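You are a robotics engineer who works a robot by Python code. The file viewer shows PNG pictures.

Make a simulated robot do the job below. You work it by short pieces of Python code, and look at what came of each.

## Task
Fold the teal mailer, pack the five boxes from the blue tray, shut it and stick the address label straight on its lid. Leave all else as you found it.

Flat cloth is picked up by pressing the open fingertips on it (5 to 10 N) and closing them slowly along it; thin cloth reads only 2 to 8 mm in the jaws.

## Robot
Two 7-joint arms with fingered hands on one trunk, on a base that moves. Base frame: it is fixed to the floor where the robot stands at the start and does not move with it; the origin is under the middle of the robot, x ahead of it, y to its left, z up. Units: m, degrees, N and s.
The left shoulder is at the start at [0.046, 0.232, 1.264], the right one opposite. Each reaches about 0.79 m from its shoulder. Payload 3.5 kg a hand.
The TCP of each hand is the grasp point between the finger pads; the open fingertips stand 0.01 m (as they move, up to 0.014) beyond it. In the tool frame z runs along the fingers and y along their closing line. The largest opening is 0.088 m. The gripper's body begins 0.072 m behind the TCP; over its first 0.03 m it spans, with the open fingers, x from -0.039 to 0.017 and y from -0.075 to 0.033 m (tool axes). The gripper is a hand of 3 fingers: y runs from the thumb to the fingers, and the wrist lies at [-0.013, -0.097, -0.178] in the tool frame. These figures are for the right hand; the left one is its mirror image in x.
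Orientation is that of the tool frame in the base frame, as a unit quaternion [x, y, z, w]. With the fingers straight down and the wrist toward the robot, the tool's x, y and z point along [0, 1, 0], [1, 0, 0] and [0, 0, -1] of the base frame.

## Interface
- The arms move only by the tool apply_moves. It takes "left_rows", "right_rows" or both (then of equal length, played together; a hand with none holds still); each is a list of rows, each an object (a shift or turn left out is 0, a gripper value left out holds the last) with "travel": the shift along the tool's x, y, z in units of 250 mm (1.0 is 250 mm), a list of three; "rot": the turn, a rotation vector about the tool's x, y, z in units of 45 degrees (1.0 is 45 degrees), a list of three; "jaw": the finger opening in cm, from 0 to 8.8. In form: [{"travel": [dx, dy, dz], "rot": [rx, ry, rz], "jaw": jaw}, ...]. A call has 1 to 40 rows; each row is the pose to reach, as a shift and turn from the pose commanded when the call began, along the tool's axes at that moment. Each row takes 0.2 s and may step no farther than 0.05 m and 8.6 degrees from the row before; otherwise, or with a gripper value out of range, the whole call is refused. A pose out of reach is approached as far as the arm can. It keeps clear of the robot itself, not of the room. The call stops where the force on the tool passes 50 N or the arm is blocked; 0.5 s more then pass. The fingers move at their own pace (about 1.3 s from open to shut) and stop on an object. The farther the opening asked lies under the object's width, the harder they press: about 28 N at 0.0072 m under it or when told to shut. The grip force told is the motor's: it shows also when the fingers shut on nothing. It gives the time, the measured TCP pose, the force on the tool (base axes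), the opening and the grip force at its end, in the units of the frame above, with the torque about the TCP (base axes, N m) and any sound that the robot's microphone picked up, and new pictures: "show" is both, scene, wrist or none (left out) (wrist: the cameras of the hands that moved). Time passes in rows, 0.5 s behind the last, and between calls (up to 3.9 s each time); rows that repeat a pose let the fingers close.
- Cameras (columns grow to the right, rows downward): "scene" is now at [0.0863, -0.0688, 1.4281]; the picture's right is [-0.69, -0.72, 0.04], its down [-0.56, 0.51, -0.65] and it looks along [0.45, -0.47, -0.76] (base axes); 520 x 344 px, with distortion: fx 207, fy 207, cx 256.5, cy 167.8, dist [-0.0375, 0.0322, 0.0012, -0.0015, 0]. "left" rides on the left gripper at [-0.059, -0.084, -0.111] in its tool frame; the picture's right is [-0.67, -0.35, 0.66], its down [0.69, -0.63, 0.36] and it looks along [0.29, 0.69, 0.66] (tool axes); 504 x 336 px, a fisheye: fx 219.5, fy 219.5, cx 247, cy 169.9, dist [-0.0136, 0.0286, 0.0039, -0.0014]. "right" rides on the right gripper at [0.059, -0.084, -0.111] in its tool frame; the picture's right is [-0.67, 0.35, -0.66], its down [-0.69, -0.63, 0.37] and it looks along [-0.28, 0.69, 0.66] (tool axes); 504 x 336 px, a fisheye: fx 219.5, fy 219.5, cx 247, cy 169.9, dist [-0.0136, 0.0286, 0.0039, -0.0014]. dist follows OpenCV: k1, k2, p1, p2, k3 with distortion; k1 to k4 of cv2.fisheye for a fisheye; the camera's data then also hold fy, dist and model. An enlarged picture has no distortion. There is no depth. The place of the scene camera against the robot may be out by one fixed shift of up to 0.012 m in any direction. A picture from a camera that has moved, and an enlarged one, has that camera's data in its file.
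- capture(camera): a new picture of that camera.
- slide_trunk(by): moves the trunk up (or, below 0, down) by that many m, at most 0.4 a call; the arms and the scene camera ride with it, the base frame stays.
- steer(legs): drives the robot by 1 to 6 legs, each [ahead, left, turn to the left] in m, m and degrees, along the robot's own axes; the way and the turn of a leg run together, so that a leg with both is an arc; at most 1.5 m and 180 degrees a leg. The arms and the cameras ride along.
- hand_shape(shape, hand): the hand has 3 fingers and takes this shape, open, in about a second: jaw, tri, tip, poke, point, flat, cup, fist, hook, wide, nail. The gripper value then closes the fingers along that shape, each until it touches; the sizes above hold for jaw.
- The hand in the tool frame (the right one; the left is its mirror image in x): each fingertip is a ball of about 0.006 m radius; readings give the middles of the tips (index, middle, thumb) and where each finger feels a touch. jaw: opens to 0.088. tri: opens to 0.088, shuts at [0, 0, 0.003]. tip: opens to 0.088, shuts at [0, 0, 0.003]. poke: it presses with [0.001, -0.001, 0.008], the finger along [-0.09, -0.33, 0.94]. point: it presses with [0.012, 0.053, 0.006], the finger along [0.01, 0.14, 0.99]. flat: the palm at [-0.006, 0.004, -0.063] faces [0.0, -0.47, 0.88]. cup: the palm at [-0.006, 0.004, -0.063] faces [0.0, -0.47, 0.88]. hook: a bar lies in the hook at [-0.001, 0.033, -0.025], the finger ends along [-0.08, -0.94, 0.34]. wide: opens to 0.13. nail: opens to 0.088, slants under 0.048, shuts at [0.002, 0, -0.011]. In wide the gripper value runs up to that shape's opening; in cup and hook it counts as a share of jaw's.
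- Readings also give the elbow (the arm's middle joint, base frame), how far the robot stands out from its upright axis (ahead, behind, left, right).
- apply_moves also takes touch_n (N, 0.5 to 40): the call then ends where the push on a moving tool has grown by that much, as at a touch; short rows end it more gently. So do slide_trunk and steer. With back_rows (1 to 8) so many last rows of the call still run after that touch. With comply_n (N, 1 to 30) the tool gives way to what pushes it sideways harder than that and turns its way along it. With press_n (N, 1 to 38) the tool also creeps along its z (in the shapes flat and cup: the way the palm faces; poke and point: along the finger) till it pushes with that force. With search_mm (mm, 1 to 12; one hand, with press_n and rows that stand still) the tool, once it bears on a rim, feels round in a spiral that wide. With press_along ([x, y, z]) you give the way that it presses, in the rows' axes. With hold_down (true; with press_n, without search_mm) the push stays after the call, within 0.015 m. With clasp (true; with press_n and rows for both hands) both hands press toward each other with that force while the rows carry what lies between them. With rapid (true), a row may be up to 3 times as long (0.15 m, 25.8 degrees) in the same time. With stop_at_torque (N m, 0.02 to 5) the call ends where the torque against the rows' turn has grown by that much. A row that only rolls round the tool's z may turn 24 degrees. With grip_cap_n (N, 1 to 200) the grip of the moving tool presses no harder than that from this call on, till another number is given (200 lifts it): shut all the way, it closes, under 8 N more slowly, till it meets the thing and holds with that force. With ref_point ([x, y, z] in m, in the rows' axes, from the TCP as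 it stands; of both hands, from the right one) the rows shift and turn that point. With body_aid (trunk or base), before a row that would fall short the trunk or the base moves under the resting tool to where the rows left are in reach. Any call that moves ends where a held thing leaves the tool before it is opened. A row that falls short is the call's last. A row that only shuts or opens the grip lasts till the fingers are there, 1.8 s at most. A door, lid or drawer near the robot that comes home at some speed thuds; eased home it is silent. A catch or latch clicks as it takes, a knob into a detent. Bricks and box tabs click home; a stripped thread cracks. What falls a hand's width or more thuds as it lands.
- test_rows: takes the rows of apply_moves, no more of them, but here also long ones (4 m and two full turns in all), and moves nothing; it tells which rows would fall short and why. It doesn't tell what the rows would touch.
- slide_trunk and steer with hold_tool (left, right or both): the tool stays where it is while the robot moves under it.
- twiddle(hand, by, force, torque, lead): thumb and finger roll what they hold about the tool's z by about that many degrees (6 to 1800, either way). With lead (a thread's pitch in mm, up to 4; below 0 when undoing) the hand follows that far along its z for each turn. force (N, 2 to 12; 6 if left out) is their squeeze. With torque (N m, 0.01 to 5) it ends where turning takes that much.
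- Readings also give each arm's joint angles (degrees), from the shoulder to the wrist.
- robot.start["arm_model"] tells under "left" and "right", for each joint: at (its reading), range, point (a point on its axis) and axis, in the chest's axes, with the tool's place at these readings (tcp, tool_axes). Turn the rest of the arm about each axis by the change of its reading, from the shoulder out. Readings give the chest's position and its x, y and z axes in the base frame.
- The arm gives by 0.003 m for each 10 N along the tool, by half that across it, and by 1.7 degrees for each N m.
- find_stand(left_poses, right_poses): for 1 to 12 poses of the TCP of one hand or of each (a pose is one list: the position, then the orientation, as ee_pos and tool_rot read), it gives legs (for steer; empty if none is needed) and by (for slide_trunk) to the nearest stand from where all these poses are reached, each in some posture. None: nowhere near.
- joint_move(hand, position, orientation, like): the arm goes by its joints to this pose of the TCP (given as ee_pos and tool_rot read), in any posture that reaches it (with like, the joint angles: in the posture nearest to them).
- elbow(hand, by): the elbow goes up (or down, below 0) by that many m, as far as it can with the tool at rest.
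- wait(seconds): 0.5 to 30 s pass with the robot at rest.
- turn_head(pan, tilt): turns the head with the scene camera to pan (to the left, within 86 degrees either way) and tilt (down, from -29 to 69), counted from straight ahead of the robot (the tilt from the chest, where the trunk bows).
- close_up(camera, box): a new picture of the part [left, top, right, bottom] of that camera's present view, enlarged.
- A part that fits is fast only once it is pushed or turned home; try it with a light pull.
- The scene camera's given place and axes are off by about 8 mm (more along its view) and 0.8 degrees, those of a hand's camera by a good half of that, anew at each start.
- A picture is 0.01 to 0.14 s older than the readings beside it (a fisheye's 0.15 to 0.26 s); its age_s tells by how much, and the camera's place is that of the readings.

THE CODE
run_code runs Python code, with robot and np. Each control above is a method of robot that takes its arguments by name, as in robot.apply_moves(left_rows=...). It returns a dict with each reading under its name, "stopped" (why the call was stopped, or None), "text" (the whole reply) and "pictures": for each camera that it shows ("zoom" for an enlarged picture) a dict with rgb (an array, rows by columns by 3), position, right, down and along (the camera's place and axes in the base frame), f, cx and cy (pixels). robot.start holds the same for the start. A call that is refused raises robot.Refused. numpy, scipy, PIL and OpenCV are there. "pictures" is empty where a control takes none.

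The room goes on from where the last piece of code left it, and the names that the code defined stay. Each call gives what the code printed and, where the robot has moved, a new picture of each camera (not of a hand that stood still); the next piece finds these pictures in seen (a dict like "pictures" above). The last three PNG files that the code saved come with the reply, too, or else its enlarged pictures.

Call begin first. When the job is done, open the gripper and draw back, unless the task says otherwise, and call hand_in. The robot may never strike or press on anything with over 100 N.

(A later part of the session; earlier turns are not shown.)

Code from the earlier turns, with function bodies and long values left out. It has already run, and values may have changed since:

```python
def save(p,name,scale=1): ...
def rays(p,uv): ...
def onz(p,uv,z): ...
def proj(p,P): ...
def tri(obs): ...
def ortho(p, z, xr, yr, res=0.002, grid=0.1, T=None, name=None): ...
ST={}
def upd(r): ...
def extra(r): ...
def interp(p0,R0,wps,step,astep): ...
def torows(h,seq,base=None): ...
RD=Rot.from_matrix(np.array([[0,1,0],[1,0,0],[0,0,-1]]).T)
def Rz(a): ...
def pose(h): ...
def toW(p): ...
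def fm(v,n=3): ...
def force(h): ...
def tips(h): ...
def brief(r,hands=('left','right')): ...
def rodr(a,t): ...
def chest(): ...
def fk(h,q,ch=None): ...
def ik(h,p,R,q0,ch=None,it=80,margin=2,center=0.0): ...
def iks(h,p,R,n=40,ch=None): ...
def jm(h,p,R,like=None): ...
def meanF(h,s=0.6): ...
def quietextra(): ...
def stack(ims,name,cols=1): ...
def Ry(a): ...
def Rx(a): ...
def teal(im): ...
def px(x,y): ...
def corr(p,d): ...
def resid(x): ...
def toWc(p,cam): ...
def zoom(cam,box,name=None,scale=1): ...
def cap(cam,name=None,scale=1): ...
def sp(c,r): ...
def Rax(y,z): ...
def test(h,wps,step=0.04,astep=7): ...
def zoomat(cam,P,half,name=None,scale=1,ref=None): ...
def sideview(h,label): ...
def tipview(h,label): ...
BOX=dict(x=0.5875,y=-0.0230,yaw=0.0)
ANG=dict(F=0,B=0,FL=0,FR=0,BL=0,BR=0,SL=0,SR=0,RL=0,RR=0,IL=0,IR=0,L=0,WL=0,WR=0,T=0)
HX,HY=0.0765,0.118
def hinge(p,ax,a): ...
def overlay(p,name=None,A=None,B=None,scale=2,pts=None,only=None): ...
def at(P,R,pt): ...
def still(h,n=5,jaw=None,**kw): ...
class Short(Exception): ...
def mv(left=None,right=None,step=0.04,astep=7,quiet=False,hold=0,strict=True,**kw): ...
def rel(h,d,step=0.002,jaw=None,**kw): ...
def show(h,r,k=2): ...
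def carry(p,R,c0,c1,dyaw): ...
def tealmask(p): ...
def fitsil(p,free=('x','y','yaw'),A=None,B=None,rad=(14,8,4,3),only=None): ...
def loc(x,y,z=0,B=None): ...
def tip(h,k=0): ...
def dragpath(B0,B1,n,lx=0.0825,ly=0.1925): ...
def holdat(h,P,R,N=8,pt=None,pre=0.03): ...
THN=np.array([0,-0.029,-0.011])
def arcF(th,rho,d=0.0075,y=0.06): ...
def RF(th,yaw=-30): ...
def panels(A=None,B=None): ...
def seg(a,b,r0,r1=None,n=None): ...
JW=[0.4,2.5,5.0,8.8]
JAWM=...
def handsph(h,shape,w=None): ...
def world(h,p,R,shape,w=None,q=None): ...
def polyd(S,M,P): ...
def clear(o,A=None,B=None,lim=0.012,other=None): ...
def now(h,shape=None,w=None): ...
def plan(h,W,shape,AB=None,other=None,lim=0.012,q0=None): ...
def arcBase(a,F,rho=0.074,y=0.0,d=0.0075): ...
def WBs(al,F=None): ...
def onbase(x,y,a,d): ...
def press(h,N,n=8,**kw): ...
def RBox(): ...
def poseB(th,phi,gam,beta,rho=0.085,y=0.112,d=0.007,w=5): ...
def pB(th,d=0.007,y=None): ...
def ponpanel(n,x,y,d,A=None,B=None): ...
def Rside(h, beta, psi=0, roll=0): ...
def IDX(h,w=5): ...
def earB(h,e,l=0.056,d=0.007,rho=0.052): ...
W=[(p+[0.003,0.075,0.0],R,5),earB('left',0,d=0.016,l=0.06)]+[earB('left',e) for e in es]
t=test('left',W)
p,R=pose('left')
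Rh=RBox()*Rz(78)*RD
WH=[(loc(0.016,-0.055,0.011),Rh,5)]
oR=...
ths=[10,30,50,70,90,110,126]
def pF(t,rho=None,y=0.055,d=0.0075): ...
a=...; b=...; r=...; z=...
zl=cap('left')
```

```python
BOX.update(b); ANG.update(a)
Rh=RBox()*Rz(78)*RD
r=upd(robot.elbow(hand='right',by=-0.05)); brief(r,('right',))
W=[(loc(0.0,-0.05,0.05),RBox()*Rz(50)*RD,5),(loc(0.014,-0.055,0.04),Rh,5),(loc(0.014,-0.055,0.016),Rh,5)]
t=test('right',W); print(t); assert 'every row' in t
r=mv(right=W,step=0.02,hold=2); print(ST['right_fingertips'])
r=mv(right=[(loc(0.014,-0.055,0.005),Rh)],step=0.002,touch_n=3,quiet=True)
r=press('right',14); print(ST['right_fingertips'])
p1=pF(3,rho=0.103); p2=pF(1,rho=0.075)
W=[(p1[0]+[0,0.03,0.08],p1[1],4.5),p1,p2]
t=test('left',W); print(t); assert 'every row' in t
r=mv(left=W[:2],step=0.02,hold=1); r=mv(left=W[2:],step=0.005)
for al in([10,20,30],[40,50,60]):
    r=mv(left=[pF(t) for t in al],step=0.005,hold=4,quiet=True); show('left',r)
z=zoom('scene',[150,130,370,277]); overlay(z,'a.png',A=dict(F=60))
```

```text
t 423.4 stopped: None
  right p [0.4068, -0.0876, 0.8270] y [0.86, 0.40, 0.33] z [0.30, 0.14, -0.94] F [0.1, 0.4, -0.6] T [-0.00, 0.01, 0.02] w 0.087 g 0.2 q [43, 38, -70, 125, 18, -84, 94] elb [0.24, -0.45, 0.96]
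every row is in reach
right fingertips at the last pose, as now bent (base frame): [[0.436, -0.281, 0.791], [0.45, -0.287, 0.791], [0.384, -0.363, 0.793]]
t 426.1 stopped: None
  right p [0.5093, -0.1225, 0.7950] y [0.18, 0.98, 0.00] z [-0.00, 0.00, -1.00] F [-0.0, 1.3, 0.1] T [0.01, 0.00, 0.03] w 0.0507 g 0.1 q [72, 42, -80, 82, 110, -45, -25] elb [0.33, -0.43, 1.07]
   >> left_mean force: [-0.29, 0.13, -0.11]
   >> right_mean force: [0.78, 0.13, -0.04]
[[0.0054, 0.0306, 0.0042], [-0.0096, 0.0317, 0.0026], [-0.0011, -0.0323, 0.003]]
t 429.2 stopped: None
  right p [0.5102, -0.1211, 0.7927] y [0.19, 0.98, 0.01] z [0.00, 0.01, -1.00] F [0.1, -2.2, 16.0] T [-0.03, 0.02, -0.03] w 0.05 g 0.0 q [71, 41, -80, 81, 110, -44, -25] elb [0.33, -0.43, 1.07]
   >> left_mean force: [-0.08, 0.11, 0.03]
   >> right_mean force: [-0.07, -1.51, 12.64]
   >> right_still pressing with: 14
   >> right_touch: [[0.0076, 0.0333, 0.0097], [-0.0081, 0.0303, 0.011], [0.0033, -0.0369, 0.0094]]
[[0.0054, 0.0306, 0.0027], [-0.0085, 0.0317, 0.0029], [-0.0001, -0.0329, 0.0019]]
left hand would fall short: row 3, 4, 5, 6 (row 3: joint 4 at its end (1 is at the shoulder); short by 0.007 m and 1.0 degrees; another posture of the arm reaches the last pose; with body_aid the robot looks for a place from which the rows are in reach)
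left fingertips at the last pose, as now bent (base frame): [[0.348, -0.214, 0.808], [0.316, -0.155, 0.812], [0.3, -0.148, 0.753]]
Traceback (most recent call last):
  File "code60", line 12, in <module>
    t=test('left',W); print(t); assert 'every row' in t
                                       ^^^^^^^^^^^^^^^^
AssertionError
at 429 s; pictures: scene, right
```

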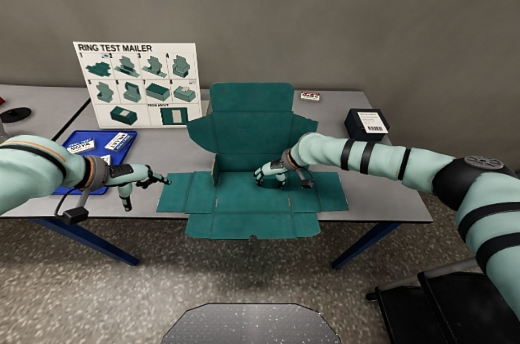

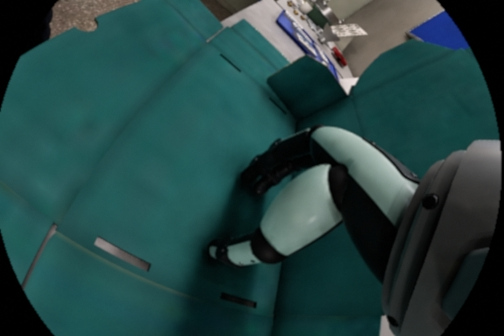

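```python
W=[(np.array([0.40,0.08,0.845]),Rz(-40)*Ry(-15)*RD,4.5),(p1[0]+[0,0.01,0.03],p1[1],4.5),p1,p2]
plan('left',W,'nail',lim=0.012)
t=test('left',W); print(t); assert 'every row' in t
r=mv(left=W[:3],step=0.02,hold=1); r=mv(left=W[3:],step=0.005)
for al in([10,20,30],[40,50,60]):
    r=mv(left=[pF(t) for t in al],step=0.005,hold=4,quiet=True); show('left',r)
z=zoom('scene',[150,130,370,277]); overlay(z,'a.png',A=dict(F=60))
```

```text
0 [0.400, 0.080, 0.845] e0.000 [11, 45, -23, 131, 54, -64, 27] elb [0.10, 0.37, 0.93] 
1 [0.340, -0.021, 0.816] e0.000 [-14, 17, -36, 130, -1, -38, 23] elb [-0.04, 0.24, 0.87] 
2 [0.340, -0.031, 0.786] e0.000 [-14, 15, -37, 124, -6, -31, 22] elb [-0.05, 0.23, 0.87] 
3 [0.368, -0.030, 0.782] e0.000 [-9, 15, -35, 120, -4, -32, 23] elb [-0.02, 0.23, 0.86] thumb/F:5 middle/F:11
every row is in reach
left fingertips at the last pose, as now bent (base frame): [[0.348, -0.214, 0.808], [0.316, -0.155, 0.812], [0.3, -0.148, 0.753]]
t 435.9 stopped: None
  left p [0.3419, -0.0305, 0.7877] y [0.73, -0.40, 0.56] z [0.49, -0.27, -0.83] F [0.1, -0.2, -0.2] T [-0.01, 0.03, -0.01] w 0.0441 g 0.2 q [-15, 14, -35, 125, -1, -32, 17] elb [-0.05, 0.22, 0.87]
   >> right_still pressing with: 14
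   >> right_touch: [-, [-0.0086, 0.0307, 0.0105], [0.0027, -0.0347, 0.0101]]
t 437.6 stopped: None
  left p [0.3688, -0.0297, 0.7814] y [0.72, -0.40, 0.57] z [0.50, -0.27, -0.82] F [-0.1, -0.3, 0.5] T [0.01, 0.00, 0.00] w 0.0441 g 0.1 q [-10, 14, -33, 120, 0, -30, 17] elb [-0.03, 0.22, 0.86]
   >> right_still pressing with: 14
   >> right_touch: [-, [-0.0075, 0.0302, 0.0103], [0.0029, -0.0352, 0.0093]]
[0.3486, -0.0167, 0.8099] F [-1.33, 0.41, -2.94] Fo [1.22, 1.53, 13.96] [None, None, [0.0011, -0.0252, -0.0142]] [-0.0002, -0.0286, -0.0109]
[0.3757, -0.0152, 0.8387] F [-3.13, 1.06, -1.66] Fo [2.51, 1.41, 13.45] [None, None, [0.002, -0.0248, -0.0121]] [-0.0002, -0.0286, -0.0109]
at 443 s; pictures: scene, left, a.png
```

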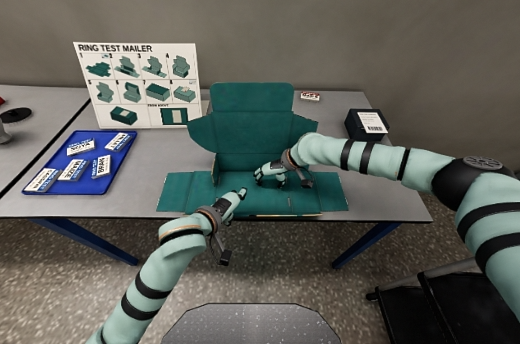

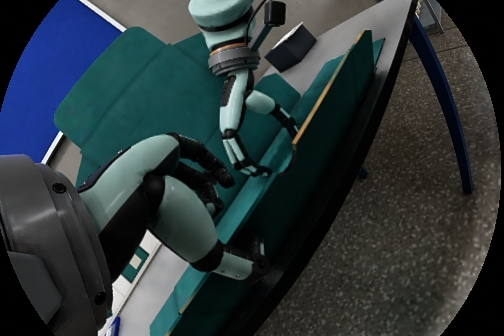

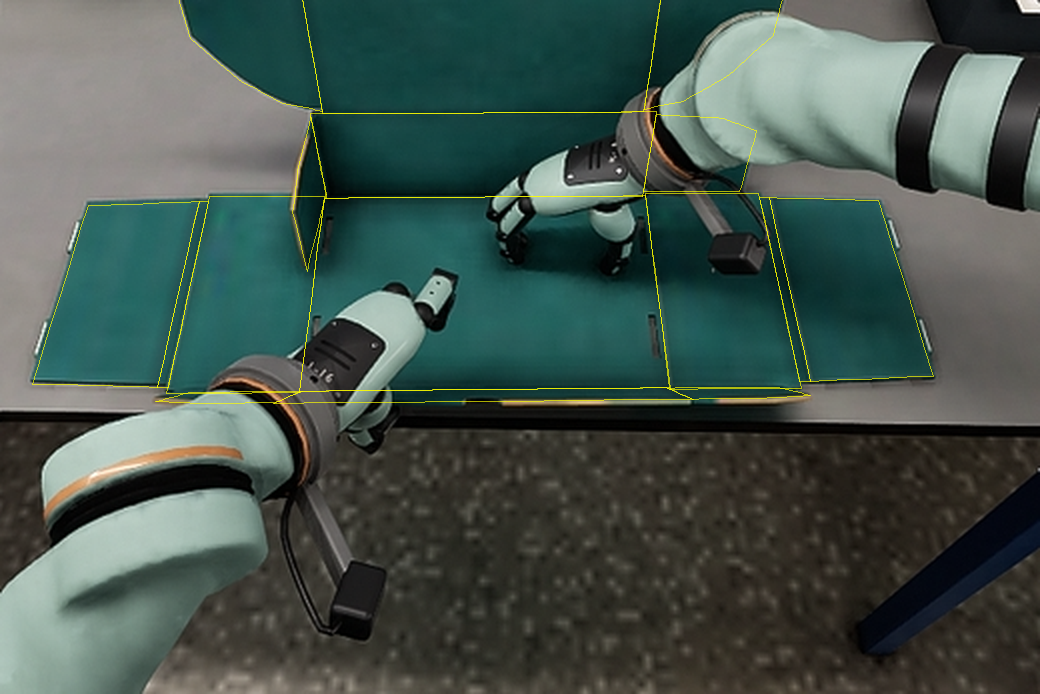

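```python
for al in([70,80,90],[100,110],[118,126]):
    r=mv(left=[pF(t) for t in al],step=0.005,hold=4,quiet=True); show('left',r)
z=zoom('scene',[150,130,370,277]); overlay(z,'a.png',A=dict(F=124))
r=mv(left=[pF(t) for t in(115,100,85,72)],step=0.005,hold=3,quiet=True); show('left',r)
z=zoom('scene',[150,130,370,277]); overlay(z,'b.png',A=dict(F=88))
overlay(cap('right'),'c.png',A=dict(F=88))
```

```text
[0.4080, -0.0143, 0.8500] F [-3.22, 0.93, -0.89] Fo [1.93, 1.44, 13.89] [None, None, [0.0016, -0.0259, -0.0056]] [-0.0002, -0.0293, -0.01]
[0.4346, -0.0139, 0.8505] F [-3.65, -0.81, 0.07] Fo [2.45, 0.83, 13.55] [None, None, [0.0034, -0.0248, -0.0043]] [0.0006, -0.0292, -0.012]
[0.4533, -0.0150, 0.8427] F [-3.78, -1.11, 0.92] Fo [1.78, 0.68, 13.34] [None, None, [0.0018, -0.0263, -0.0042]] [-0.0001, -0.0276, -0.0109]
[0.3896, -0.0130, 0.8464] F [0.31, -0.00, 0.45] Fo [1.64, -0.20, 14.60] [None, [0.007, -0.0021, -0.0223], None] [-0.0004, -0.0289, -0.0115]
at 454 s; pictures: scene, left, a.png, b.png, c.png
```

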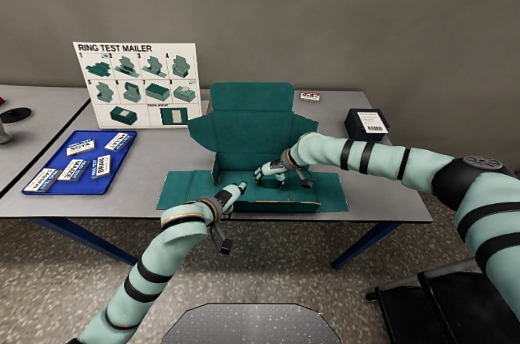

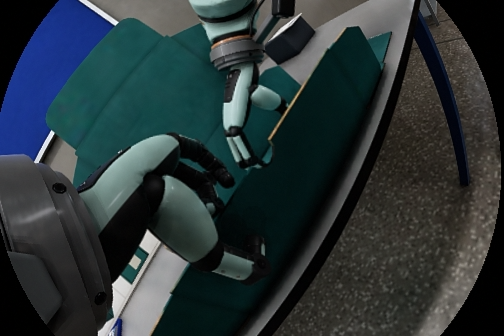

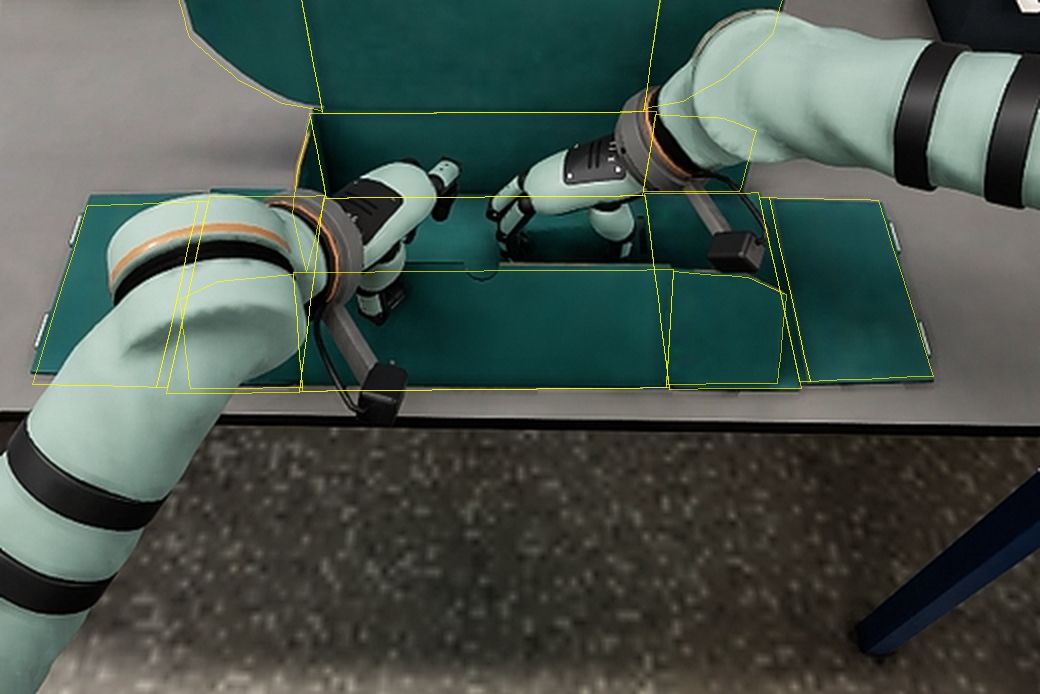

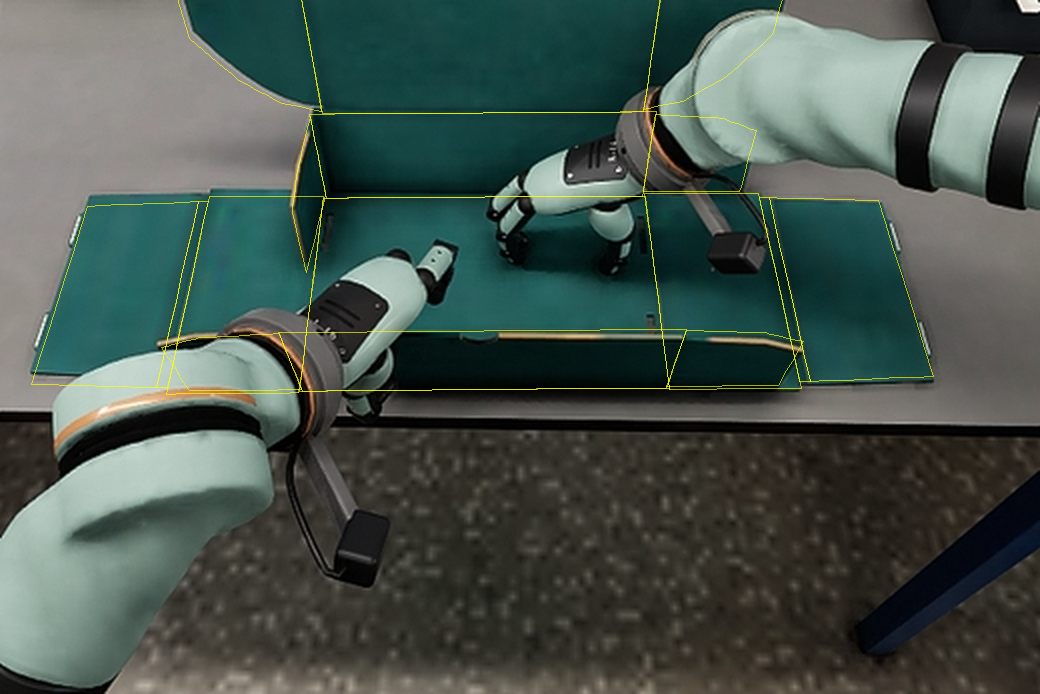

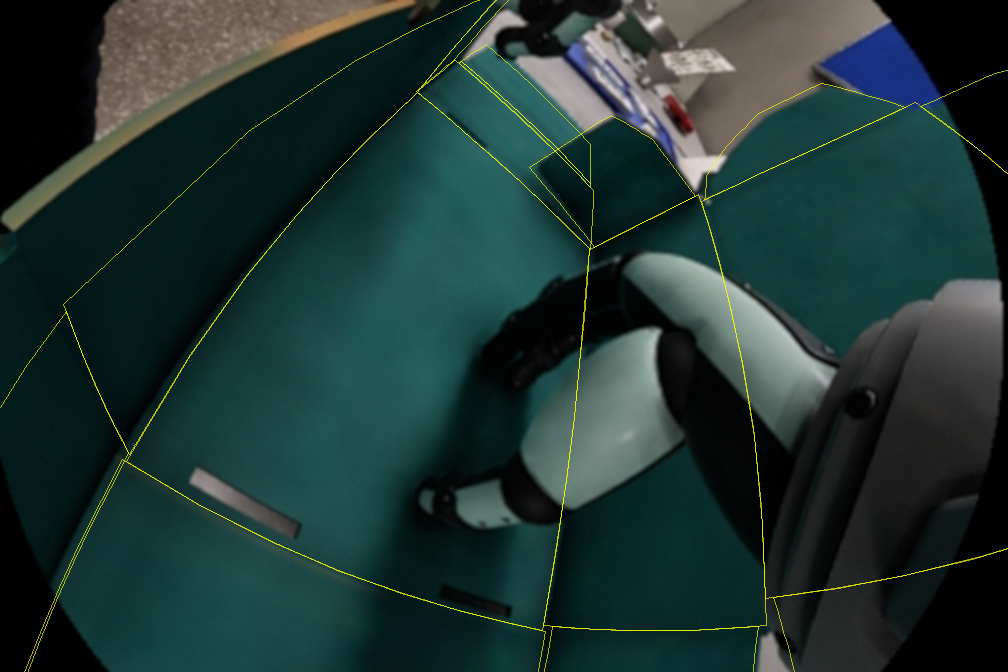

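```python
p,R=pose('left')
r=mv(left=[(p+[0.008,0,0.012],R),(p+[0.015,0,0.045],R),(p+[0.06,0.15,0.04],Rz(-55)*Ry(-10)*RD)],step=0.015,quiet=True)
z=zoom('scene',[120,50,400,260]); a,b=fitsil(z,free=('x','y','yaw','B','L'),A=dict(F=86),only=('SL','SR','IL','IR','L','T','WL','WR'),rad=(8,4,3)); BOX.update(b);ANG.update(a)
z=zoom('scene',[170,140,340,253]); overlay(z,'a.png')
overlay(cap('left'),'b.png'); cr=cap('right'); overlay(cr,'c.png')
```

```text
fit {'x': 0.4979, 'y': -0.0667, 'yaw': 0.2398, 'B': 85.1562, 'L': -0.5078} n 231 med 0.48
at 458 s; pictures: scene, left, a.png, b.png, c.png
```

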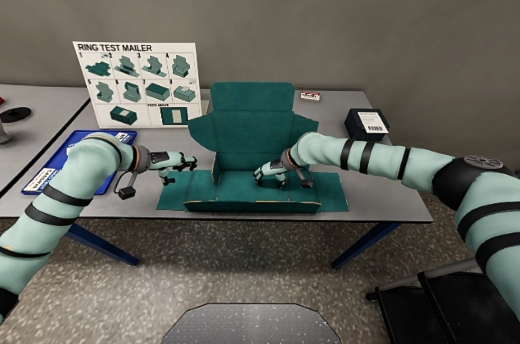

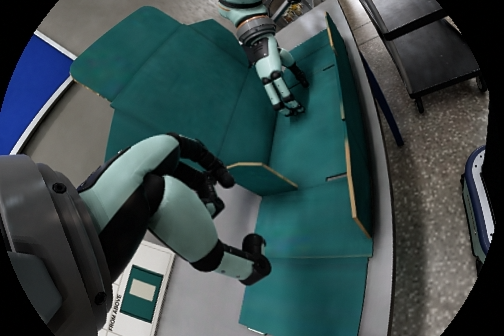

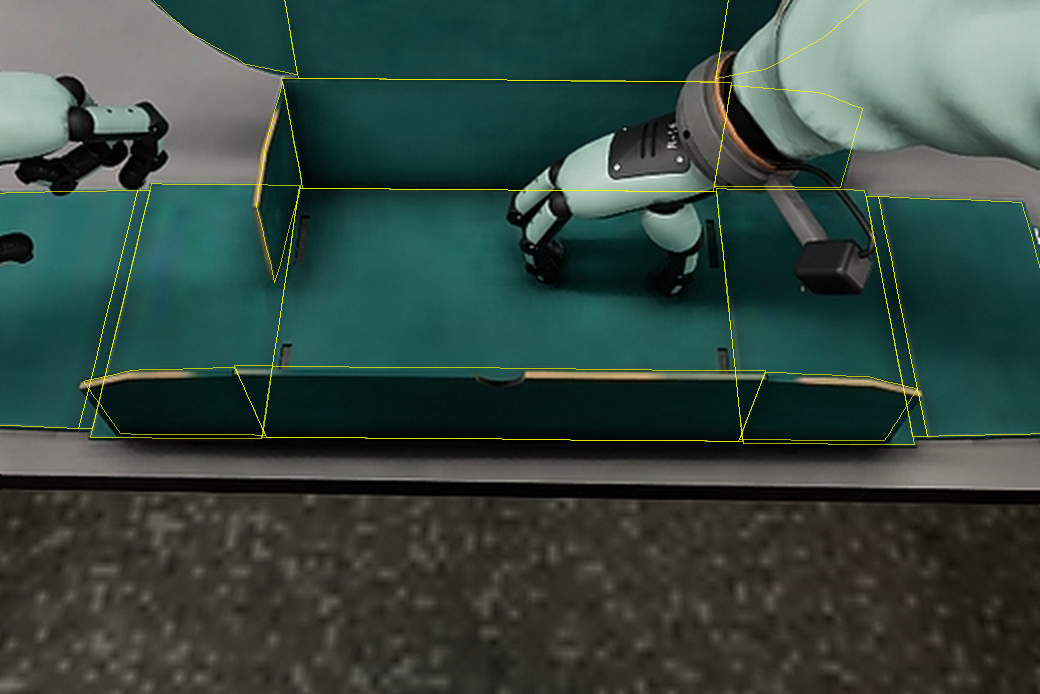

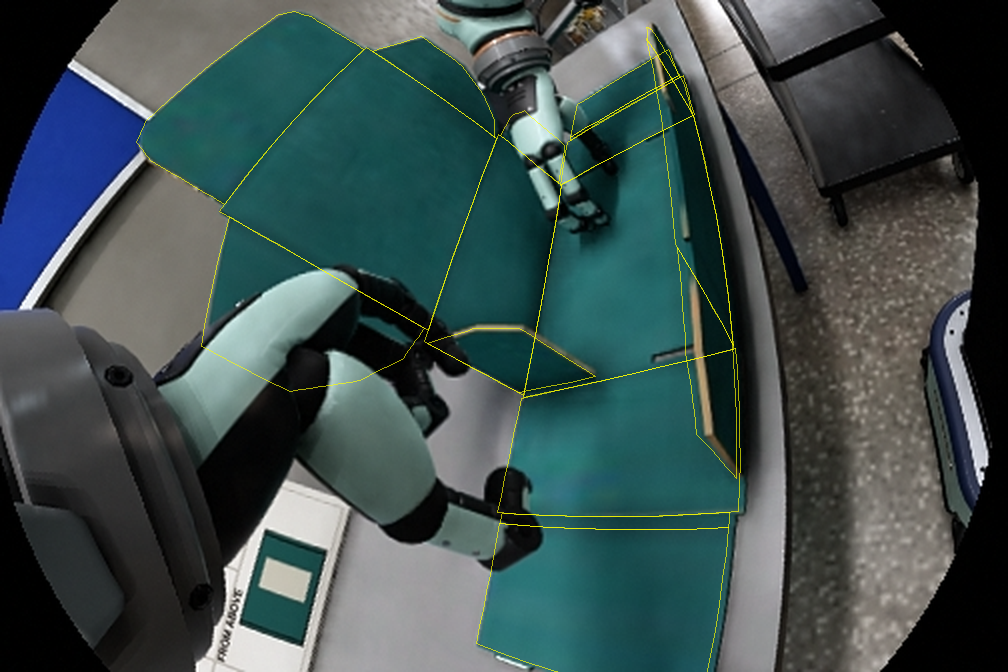

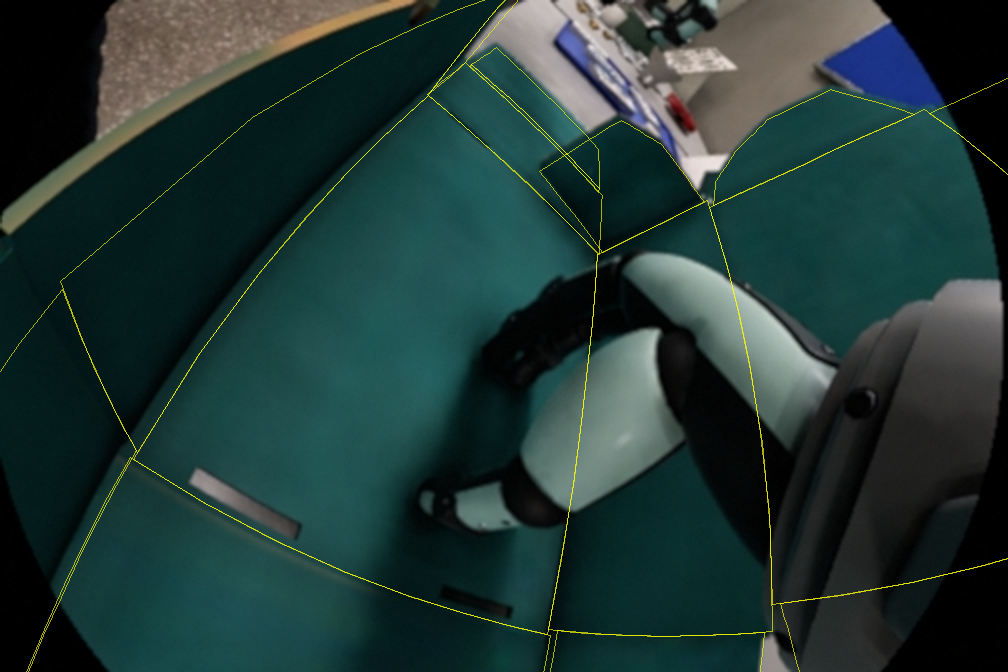

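```python
ANG['F']=83
print(clear(now('right'),dict(F=132),lim=0.025))
p1=pF(76,rho=0.069)
W=[(p1[0]+[0,0.02,0.05],p1[1],4.5),(p1[0]+[0.004,0,0.02],p1[1],4.5),pF(80,rho=0.068)]
t=test('left',W); assert 'every row' in t,t
r=mv(left=W[:1],step=0.025,quiet=True); r=mv(left=W[1:],step=0.006,quiet=True)
r=mv(left=[pF(t) for t in (90,100,110,120,126,131)],step=0.005,hold=4,quiet=True); show('left',r)
z=zoom('scene',[170,140,340,253]); overlay(z,'a.png',A=dict(F=129))
r=mv(left=[pF(t) for t in(120,105,92,85)],step=0.005,quiet=True)
p,R=pose('left')
r=mv(left=[(p+[0.0,0,0.012],R),(p+[0.005,0,0.04],R),(p+[0.0,0.13,0.04],Rz(-55)*Ry(-10)*RD)],step=0.015,quiet=True)
z=zoom('scene',[120,50,400,260]); a,b=fitsil(z,free=('x','y','yaw','B','L'),A=dict(F=86),only=('SL','SR','IL','IR','L','T','WL','WR'),rad=(8,4,3)); BOX.update(b);ANG.update(a)
overlay(cap('left'),'b.png',A=dict(F=88)); cr=cap('right'); overlay(cr,'c.png',A=dict(F=88))
```

```text
thumb/base:1 middle/base:1 index/base:2 thumb/table:3 middle/table:3 index/table:4 thumb/F:13 index/F:25
[0.4619, -0.0130, 0.8389] F [-3.85, -0.27, 1.33] Fo [0.95, -0.46, 14.26] [None, None, [0.0036, -0.0243, -0.0037]] [-0.0004, -0.0283, -0.0113]
fit {'x': 0.4985, 'y': -0.0667, 'yaw': -0.0217, 'B': 84.9545, 'L': -0.1966} n 215 med 0.5
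at 472 s; pictures: scene, left, a.png, b.png, c.png
```

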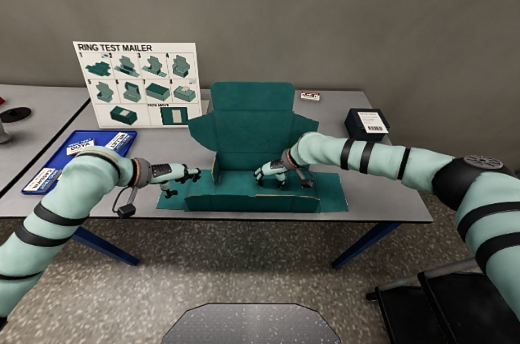

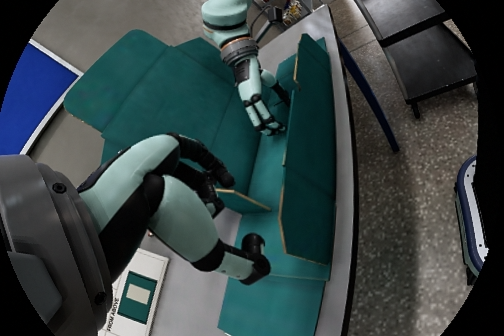

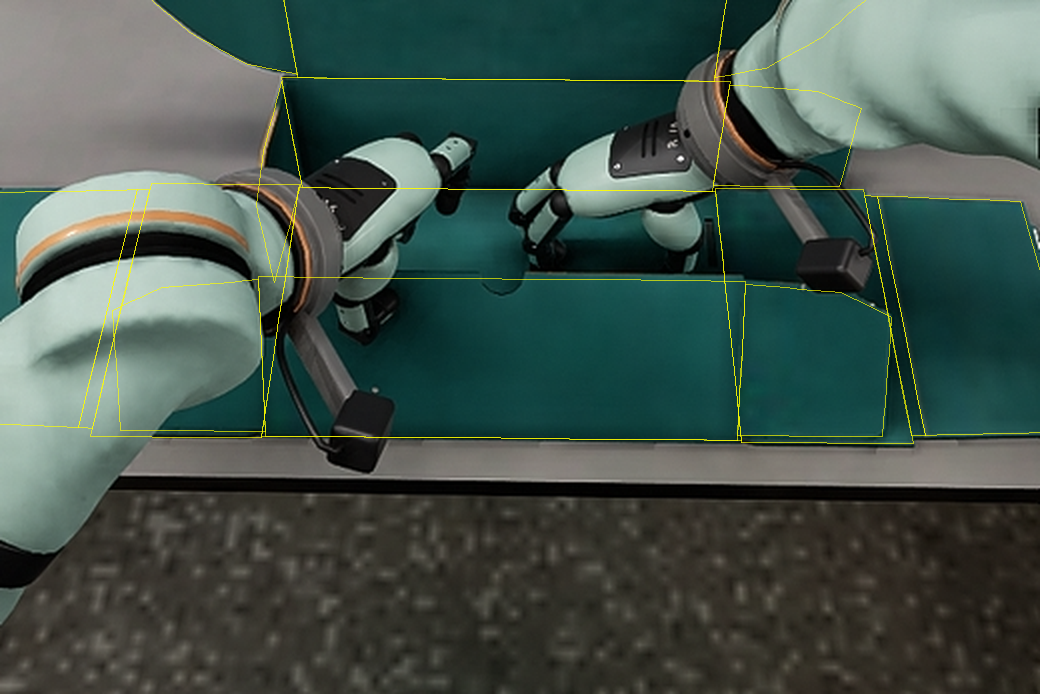

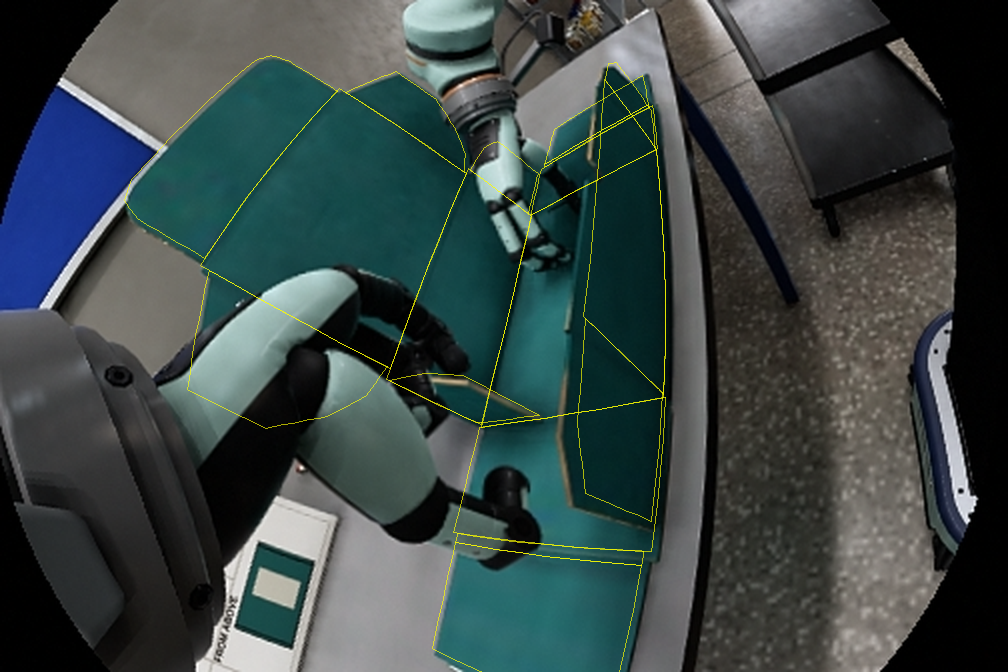

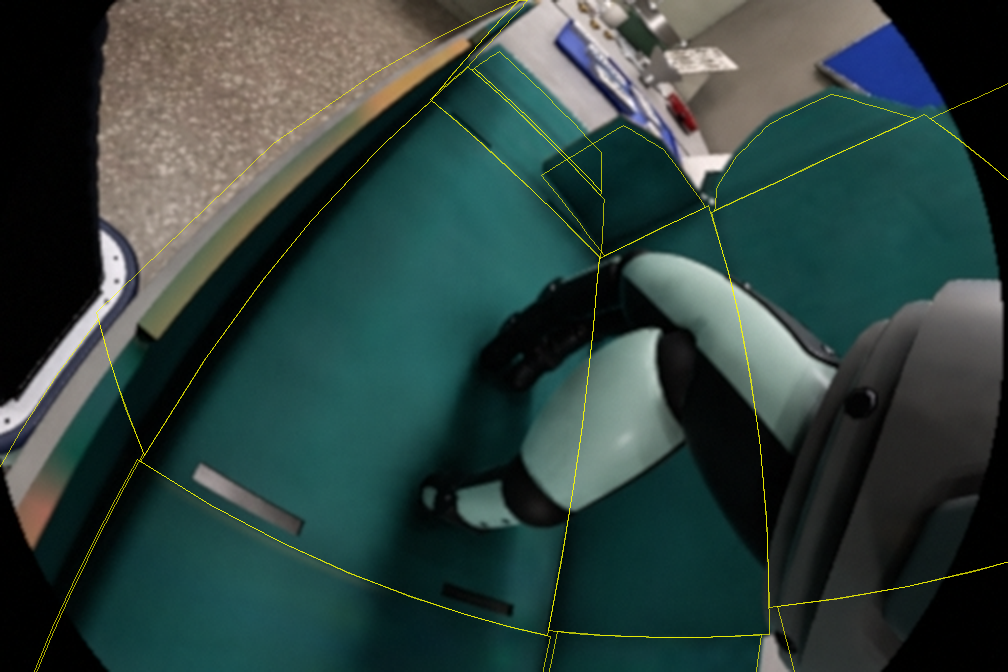

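```python
ANG['F']=91
def THB(h,w=5): return np.array([0,np.interp(w,JW,[a[0] for a in JAWM['tt']]),0.003])
def earF(h,e,l=0.054,d=0.0075,rho=0.05,tilt=-38):
    s=1 if h=='left' else -1; n='FL' if s>0 else 'FR'
    R=RBox()*Rz(-s*np.interp(e,[0,125],[35,90]))*Ry(tilt)*RD
    return (at(ponpanel(n,-HX-rho,s*(0.116+l),d,{n:e}),R,THB(h)),R,5)
es=[0,25,50,75,100,126]
W=[earF('left',0,d=0.018)]+[earF('left',e) for e in es]
plan('left',W,'jaw',[(None,None)]+[(dict(FL=e),None) for e in es],other=now('right'))
p,R,_=W[0]; W0=[(p+[0.01,0,0.05],R,5),W[0]]
print(pose('left')[0]); print(test('left',W0+W[1:]))
```

```text
0 [0.423, 0.090, 0.853] e0.000 [-6, 22, -7, 126, 61, -43, -17] elb [0.01, 0.28, 0.87] thumb/FL:10
1 [0.434, 0.090, 0.853] e0.000 [-4, 22, -7, 124, 61, -43, -17] elb [0.02, 0.28, 0.87] thumb/FL:0
2 [0.455, 0.085, 0.852] e0.000 [5, 34, -12, 115, 81, -39, -28] elb [0.07, 0.34, 0.90] thumb/FL:0
3 [0.472, 0.071, 0.852] e0.000 [14, 38, -16, 106, 102, -44, -42] elb [0.12, 0.35, 0.91] thumb/FL:0
4 [0.482, 0.050, 0.852] e0.000 [22, 37, -18, 97, 116, -56, -50] elb [0.16, 0.33, 0.92] thumb/FL:0
5 [0.482, 0.025, 0.851] e0.000 [28, 34, -21, 89, 125, -68, -53] elb [0.19, 0.32, 0.92] thumb/FL:0
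6 [0.471, 0.001, 0.852] e0.000 [34, 31, -23, 83, 132, -79, -55] elb [0.22, 0.30, 0.93] thumb/FL:0
[0.4334 0.1038 0.8877]
every row is in reach
left fingertips at the last pose, as now bent (base frame): [[0.424, -0.21, 0.875], [0.449, -0.174, 0.879], [0.443, -0.168, 0.841]]
at 472 s; pictures: scene
```

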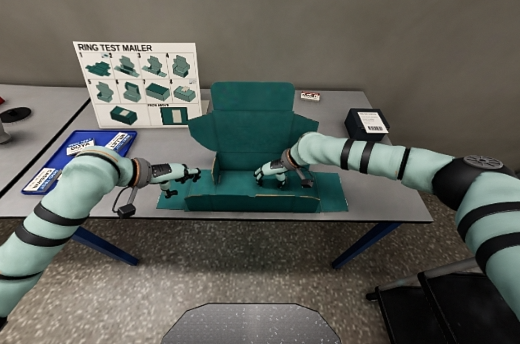

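```python
r=rel('left',[0,0,0.02],step=0.02,quiet=True)
r=upd(robot.hand_shape(shape='jaw',hand='left'))
r=mv(left=W0[:1],step=0.02,hold=3,quiet=True); r=mv(left=W0[1:],step=0.008,quiet=True)
for al in([0,10,20,30,45],[60,75,90],[100,110,118,126]):
    r=mv(left=[earF('left',e) for e in al],step=0.005,astep=3,hold=4,quiet=True); show('left',r,2)
z=zoom('scene',[160,150,290,237]); overlay(z,'a.png',A=dict(FL=126),pts=tips('left'))
r=mv(left=[earF('left',e) for e in (110,95,80,65)],step=0.005,astep=3,hold=2,quiet=True); show('left',r,2)
z=zoom('scene',[160,150,290,237]); overlay(z,'b.png',A=dict(FL=88),pts=tips('left'))
```

```text
[0.4564, 0.0920, 0.8307] F [-4.86, 3.72, 1.42] Fo [3.57, -2.77, 14.71] [None, None, [0.0044, -0.0338, 0.009]] [0.0003, -0.0309, 0.0035]
[0.4769, 0.0590, 0.8306] F [-1.59, 0.20, 1.06] Fo [1.23, 0.01, 12.36] [None, None, [0.0049, -0.0346, 0.009]] [0.0002, -0.0316, 0.0015]
[0.4713, 0.0251, 0.8287] F [-1.78, -0.15, 1.34] Fo [-0.17, -2.78, 14.72] [None, None, [0.0044, -0.0351, 0.0081]] [0.0001, -0.0323, 0.0032]
[0.4679, 0.0786, 0.8298] F [-0.63, -0.25, 0.12] Fo [1.68, -0.76, 14.10] None [-0.0001, -0.0318, 0.0023]
at 491 s; pictures: scene, right, left, a.png, b.png
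```

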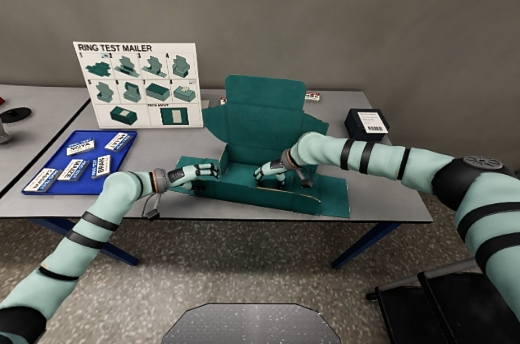

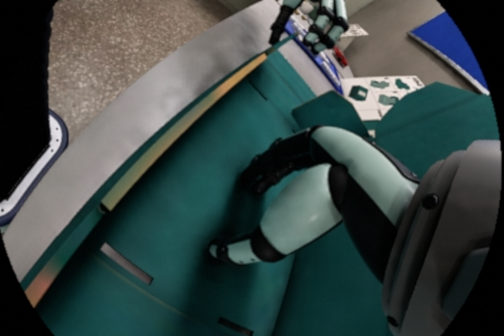

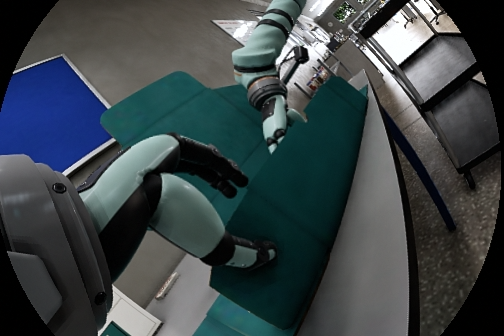

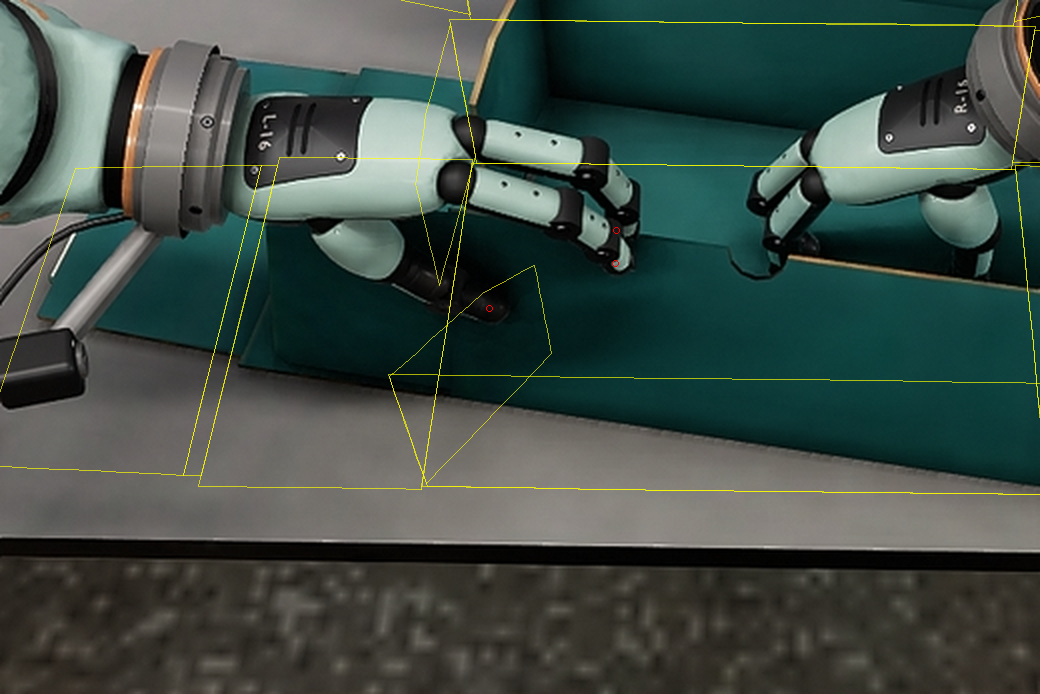

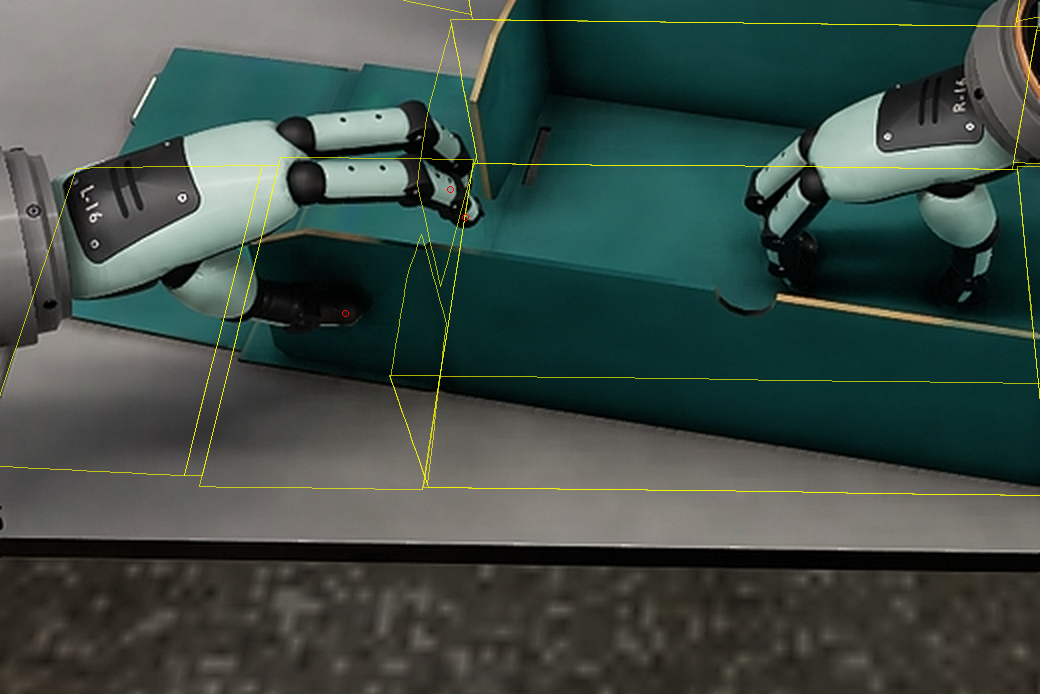

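```python
r=rel('left',[-0.03,0.035,0.01],step=0.01,quiet=True)
z=zoom('scene',[120,50,400,260]); a,b=fitsil(z,free=('x','y','yaw','B','L'),B=dict(x=0.525,y=-0.075,yaw=-9),only=('SL','SR','IL','IR','L','T','WL','WR'),rad=(24,14,8,4,3)); BOX.update(b);ANG.update(a)
overlay(z,'a.png')
c=cap('left'); overlay(c,'b.png')
zoomat('left',loc(-0.0765,0.16,0.005),55,'c.png',2,ref=c);
```

```text
fit {'x': 0.521, 'y': -0.0803, 'yaw': -9.1625, 'B': 85.043, 'L': -0.3629} n 218 med 0.46
at 492 s; pictures: scene, left, a.png, b.png, c.png
```

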